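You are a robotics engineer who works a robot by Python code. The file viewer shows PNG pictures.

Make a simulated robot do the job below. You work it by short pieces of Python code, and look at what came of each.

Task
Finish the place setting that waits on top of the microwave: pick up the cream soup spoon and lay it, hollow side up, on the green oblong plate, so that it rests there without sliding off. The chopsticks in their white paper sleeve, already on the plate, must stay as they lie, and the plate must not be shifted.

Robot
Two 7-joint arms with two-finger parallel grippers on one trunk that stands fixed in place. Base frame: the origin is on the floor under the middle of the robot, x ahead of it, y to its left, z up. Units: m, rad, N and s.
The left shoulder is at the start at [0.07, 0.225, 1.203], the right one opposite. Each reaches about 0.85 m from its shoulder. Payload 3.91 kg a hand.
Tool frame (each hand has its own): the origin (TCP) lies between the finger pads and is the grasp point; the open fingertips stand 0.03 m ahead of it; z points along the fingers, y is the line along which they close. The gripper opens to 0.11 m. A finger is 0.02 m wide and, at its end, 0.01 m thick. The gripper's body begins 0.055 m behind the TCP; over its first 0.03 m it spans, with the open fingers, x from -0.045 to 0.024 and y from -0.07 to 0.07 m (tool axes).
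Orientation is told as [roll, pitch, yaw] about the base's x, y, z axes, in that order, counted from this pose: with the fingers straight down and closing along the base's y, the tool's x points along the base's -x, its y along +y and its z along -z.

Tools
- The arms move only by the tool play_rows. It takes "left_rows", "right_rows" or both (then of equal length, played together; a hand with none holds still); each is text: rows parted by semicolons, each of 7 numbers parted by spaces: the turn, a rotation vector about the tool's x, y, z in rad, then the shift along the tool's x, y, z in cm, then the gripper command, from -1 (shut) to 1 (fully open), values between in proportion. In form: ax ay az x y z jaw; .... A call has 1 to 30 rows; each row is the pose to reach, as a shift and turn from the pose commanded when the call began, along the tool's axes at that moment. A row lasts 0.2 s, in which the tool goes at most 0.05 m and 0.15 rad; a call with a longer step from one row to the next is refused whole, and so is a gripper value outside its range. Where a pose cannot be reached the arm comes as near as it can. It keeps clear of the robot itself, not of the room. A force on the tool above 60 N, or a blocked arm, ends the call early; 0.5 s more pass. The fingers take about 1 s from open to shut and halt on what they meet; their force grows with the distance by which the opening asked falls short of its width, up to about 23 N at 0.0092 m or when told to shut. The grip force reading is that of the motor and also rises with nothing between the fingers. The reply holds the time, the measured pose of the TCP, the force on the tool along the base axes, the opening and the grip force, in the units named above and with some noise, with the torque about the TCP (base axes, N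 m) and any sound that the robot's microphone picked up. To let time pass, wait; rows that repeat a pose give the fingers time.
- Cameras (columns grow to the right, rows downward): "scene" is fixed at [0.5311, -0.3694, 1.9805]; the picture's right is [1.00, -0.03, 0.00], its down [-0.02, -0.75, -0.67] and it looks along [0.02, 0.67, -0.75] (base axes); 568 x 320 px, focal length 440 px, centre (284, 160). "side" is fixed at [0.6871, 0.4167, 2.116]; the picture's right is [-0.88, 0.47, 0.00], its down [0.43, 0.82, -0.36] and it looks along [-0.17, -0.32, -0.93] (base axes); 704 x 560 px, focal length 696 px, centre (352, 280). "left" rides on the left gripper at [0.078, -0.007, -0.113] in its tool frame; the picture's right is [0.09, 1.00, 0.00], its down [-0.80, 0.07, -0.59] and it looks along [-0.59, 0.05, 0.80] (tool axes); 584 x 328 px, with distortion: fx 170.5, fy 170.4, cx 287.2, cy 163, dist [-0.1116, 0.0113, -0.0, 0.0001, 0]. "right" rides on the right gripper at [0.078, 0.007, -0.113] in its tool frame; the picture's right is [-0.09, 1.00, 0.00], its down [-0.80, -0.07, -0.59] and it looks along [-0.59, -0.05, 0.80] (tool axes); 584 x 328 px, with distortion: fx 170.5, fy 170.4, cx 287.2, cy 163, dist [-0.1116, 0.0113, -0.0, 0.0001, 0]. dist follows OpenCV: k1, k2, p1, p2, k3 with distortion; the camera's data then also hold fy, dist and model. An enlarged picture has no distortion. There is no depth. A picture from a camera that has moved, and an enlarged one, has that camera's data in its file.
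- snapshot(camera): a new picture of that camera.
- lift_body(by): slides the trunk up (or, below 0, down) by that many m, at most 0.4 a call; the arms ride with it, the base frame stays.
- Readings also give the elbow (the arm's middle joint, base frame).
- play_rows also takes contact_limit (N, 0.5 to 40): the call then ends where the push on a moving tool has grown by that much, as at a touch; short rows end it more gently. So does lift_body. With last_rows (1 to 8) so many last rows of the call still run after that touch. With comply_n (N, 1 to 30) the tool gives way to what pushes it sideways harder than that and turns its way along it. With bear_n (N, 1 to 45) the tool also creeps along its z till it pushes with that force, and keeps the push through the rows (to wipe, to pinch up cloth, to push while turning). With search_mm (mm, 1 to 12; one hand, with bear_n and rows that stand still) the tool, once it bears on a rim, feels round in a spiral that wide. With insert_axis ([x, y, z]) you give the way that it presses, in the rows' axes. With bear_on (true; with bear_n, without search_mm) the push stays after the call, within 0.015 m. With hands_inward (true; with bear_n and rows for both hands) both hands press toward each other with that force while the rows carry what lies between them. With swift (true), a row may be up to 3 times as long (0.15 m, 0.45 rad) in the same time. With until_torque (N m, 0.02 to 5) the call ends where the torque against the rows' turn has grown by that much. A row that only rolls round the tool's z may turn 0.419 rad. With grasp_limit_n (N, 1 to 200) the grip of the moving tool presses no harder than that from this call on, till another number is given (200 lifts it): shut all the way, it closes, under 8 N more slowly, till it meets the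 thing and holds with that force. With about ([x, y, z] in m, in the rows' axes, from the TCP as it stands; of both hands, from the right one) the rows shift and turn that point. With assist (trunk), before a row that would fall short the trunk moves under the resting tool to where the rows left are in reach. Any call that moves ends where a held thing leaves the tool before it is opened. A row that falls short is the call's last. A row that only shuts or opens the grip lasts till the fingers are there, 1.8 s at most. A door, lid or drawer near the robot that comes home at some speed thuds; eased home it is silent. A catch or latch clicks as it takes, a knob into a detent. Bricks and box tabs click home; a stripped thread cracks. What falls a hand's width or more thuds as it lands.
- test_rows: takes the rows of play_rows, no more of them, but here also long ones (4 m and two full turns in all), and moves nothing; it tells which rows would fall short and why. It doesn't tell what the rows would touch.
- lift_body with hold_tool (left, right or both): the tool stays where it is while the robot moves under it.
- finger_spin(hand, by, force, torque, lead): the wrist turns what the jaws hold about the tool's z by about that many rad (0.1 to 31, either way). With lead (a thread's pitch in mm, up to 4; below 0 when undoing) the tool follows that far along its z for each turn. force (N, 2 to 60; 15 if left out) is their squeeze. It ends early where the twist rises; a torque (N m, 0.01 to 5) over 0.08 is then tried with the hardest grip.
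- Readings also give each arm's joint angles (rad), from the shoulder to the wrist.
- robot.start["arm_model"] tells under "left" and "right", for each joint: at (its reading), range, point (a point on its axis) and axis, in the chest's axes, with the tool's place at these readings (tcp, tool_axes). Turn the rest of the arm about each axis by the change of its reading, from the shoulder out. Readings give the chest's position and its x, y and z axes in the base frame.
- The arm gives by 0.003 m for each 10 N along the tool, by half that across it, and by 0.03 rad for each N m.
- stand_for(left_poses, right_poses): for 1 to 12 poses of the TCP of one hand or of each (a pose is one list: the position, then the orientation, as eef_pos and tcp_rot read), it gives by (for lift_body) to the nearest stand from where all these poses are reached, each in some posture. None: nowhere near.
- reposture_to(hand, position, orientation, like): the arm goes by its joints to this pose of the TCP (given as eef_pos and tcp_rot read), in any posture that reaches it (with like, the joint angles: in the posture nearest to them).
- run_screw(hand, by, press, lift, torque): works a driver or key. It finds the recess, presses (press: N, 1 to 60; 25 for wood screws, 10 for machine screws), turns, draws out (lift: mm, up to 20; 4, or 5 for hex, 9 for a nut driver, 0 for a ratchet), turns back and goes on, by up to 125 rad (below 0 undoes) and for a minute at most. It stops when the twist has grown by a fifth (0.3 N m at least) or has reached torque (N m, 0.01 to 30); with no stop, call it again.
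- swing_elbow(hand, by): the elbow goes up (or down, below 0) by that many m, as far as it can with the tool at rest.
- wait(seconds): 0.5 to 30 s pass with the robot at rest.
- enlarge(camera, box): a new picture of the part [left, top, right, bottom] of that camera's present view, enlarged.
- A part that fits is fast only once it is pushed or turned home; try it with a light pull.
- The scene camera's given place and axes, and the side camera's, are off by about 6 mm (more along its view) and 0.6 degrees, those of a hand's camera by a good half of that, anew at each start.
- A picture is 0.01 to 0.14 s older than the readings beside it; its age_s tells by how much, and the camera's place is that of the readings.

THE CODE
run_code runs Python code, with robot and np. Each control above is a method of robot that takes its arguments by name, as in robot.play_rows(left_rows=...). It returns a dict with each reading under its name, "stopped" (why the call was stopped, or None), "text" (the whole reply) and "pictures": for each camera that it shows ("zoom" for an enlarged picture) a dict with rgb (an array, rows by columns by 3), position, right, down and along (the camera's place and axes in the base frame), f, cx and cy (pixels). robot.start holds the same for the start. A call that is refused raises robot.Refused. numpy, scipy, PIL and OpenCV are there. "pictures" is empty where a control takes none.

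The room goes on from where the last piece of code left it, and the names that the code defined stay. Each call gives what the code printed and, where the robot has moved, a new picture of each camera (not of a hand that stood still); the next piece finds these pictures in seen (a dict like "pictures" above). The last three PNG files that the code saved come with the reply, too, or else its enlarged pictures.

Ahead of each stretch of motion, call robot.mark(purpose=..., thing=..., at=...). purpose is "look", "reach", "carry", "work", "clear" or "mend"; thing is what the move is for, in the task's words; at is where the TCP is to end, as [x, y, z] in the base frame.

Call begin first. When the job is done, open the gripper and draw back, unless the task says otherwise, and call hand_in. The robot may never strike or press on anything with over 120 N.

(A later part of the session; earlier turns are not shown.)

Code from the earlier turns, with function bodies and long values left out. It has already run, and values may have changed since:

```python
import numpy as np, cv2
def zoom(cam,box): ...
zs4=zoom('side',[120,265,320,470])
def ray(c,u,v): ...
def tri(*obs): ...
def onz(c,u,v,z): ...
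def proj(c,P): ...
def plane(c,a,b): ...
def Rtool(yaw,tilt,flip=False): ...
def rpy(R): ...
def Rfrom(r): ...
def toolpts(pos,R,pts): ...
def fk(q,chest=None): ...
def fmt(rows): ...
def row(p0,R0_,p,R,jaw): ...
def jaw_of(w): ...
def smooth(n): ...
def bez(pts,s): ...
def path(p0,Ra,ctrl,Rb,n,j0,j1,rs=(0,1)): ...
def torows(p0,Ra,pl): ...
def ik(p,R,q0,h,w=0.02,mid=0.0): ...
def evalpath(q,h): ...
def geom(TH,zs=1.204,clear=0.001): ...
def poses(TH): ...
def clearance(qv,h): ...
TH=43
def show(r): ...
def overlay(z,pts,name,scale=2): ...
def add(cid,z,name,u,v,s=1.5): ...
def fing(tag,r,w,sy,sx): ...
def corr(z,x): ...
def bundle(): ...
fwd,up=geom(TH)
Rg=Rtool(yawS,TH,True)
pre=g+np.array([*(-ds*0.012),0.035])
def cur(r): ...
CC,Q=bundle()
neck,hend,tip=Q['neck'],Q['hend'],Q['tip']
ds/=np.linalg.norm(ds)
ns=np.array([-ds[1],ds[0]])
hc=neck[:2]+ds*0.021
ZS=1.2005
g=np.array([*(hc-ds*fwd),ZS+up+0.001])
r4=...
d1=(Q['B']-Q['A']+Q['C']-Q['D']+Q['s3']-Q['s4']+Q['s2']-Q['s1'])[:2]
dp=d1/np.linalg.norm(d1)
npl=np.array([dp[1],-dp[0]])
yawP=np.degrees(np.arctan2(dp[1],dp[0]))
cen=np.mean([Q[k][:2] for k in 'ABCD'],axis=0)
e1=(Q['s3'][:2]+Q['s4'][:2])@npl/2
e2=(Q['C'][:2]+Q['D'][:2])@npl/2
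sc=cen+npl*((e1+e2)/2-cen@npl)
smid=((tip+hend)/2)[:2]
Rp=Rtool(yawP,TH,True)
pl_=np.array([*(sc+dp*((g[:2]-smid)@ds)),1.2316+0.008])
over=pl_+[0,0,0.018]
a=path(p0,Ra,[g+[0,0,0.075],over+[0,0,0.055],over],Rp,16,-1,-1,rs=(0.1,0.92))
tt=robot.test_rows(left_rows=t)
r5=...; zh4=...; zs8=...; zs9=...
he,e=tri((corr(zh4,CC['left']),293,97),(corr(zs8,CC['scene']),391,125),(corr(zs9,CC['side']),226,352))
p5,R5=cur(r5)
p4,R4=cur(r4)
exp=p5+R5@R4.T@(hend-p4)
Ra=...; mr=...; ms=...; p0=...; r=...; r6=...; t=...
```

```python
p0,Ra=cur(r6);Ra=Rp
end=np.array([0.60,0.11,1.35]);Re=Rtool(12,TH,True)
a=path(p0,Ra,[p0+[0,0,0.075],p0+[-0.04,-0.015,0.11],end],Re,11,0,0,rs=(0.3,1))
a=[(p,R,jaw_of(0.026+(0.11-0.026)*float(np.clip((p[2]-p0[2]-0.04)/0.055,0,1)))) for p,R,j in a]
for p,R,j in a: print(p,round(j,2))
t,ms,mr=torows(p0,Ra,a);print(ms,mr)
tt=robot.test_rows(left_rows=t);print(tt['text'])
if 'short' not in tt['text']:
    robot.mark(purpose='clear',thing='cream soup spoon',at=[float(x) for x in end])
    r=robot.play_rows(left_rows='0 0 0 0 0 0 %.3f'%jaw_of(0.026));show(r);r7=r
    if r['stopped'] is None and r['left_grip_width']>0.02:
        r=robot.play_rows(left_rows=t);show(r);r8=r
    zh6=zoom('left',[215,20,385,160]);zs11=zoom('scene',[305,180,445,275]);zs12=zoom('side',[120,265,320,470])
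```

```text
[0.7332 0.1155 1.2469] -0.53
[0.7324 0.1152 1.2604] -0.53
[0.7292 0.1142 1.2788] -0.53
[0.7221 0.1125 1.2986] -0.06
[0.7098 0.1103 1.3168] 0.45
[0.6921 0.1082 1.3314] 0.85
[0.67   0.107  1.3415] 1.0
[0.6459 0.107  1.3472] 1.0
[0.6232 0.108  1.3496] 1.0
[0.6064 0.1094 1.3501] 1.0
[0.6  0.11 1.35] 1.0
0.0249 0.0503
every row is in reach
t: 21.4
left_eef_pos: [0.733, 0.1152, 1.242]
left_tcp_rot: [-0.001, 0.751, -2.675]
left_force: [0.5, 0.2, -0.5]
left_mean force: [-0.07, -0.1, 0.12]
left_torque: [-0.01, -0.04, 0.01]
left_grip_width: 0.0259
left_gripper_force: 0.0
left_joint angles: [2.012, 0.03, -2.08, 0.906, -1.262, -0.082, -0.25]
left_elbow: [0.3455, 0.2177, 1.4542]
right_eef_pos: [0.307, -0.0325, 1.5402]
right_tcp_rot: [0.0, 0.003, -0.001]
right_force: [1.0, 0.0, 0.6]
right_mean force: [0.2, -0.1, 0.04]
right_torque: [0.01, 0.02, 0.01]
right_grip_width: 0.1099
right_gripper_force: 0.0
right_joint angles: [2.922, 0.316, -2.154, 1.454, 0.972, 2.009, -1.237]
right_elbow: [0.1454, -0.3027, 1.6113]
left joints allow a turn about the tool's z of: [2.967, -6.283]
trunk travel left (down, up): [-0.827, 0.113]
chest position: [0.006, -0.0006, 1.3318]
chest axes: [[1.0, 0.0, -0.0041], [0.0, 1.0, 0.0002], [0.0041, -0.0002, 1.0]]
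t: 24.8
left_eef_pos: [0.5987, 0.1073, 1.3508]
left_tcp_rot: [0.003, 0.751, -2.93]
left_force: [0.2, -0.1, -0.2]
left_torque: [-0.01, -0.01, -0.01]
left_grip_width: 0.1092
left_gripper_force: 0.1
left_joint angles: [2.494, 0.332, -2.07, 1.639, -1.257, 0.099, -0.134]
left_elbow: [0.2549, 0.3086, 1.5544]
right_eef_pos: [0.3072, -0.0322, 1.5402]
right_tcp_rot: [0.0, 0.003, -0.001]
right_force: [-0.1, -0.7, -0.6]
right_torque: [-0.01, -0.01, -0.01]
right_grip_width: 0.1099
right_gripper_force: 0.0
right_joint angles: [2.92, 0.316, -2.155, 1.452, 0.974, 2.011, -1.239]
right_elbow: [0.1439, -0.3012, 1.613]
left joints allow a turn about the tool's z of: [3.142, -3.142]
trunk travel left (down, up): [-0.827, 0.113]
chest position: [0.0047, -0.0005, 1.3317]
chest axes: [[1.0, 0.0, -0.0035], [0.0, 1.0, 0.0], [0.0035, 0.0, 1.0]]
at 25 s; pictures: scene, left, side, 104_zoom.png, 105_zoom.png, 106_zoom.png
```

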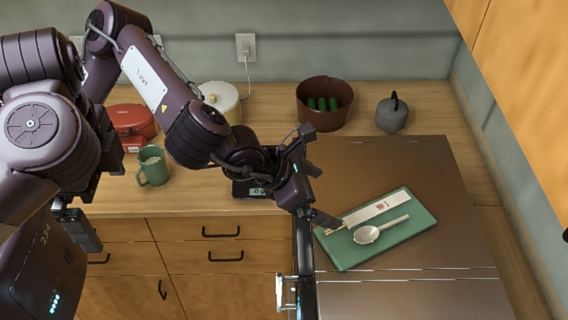

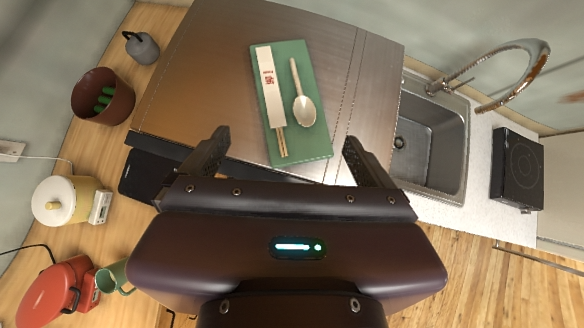

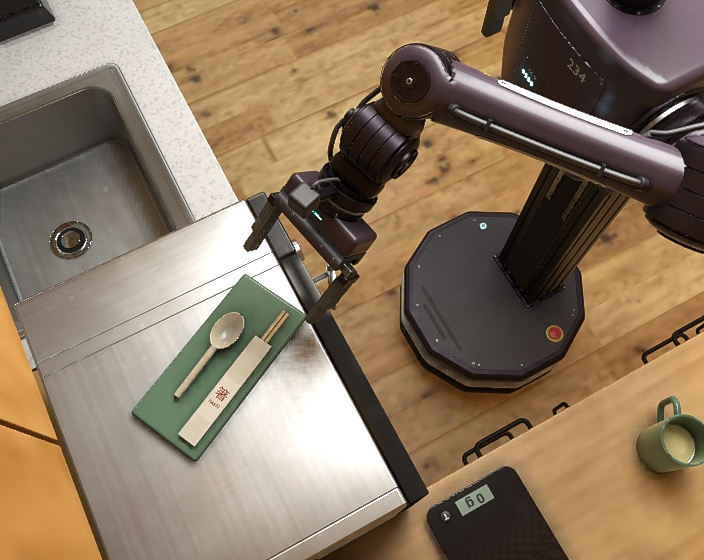

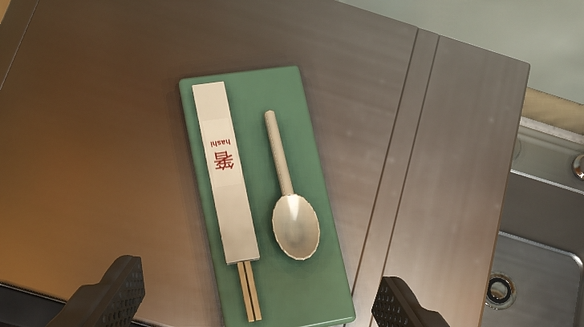

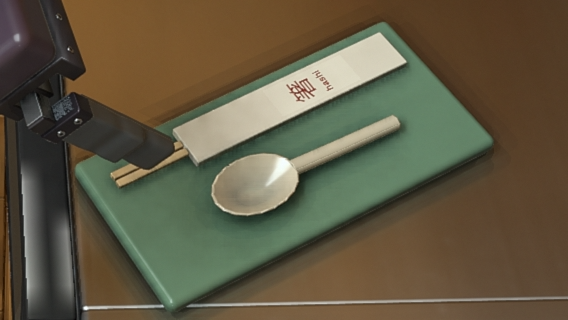

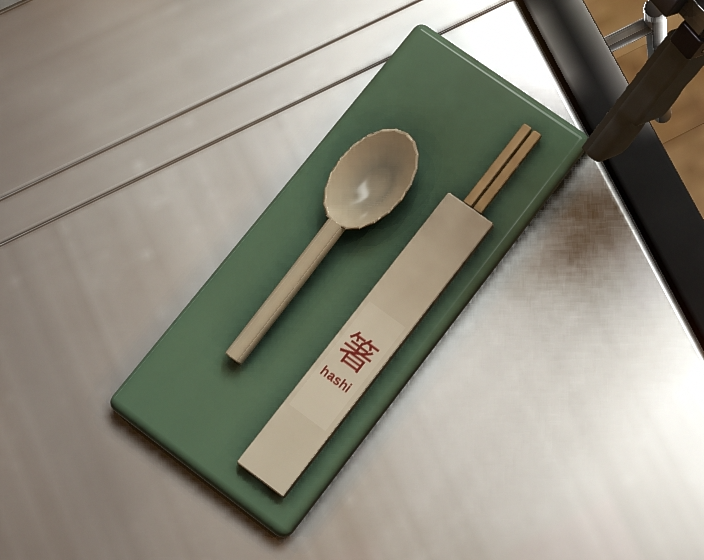

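```python
import time
time.sleep(2.5)
zs13=zoom('side',[120,265,320,470])
def shift(a,b,u,v,k=22):
    A=cv2.cvtColor(a['rgb'],cv2.COLOR_RGB2GRAY);B=cv2.cvtColor(b['rgb'],cv2.COLOR_RGB2GRAY)
    m=cv2.matchTemplate(B[v-k-6:v+k+6,u-k-6:u+k+6],A[v-k:v+k,u-k:u+k],cv2.TM_CCOEFF_NORMED)
    _,s,_,l=cv2.minMaxLoc(m);return (l[0]-6,l[1]-6),round(s,2)
for n,u,v in [('plate B',285,530),('plate C',112,404),('plate D',419,30),('sleeve',358,352),('sticks',530,130)]: print(n,shift(zs4,zs13,u,v))
for n,u,v in [('handle',234,356),('bowl',400,135)]: print(n,shift(zs12,zs13,u,v))
for n,a,b in [('handle end',(396,120),(233,355)),('bowl',(255,184),(371,179))]:
    x,e=tri((corr(zs11,CC['scene']),*a),(corr(zs12,CC['side']),*b));print(n,x,'along',(x[:2]-cen)@dp,'off strip centre',(x[:2]-sc)@npl)
```

```text
plate B ((0, 0), 0.99)
plate C ((0, 0), 0.99)
plate D ((0, 0), 1.0)
sleeve ((0, 0), 1.0)
sticks ((0, 0), 0.97)
handle ((0, 0), 1.0)
bowl ((0, 0), 1.0)
handle end [0.7953 0.1476 1.2197] along 0.06708380078639346 off strip centre -0.0009080426046096996
bowl [0.7018 0.1012 1.2245] along -0.03725388062727511 off strip centre -0.0017384911647137416
at 25 s; pictures: 108_zoom.png
```

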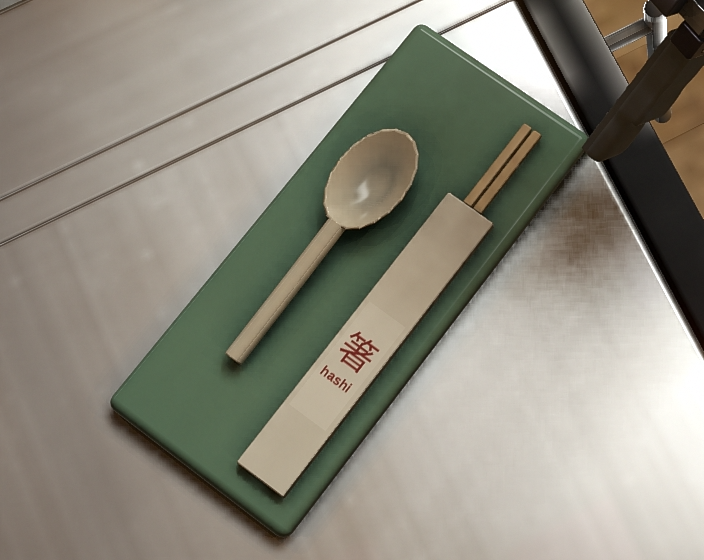

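Request:
hand_in()

```text
Handed in.
```

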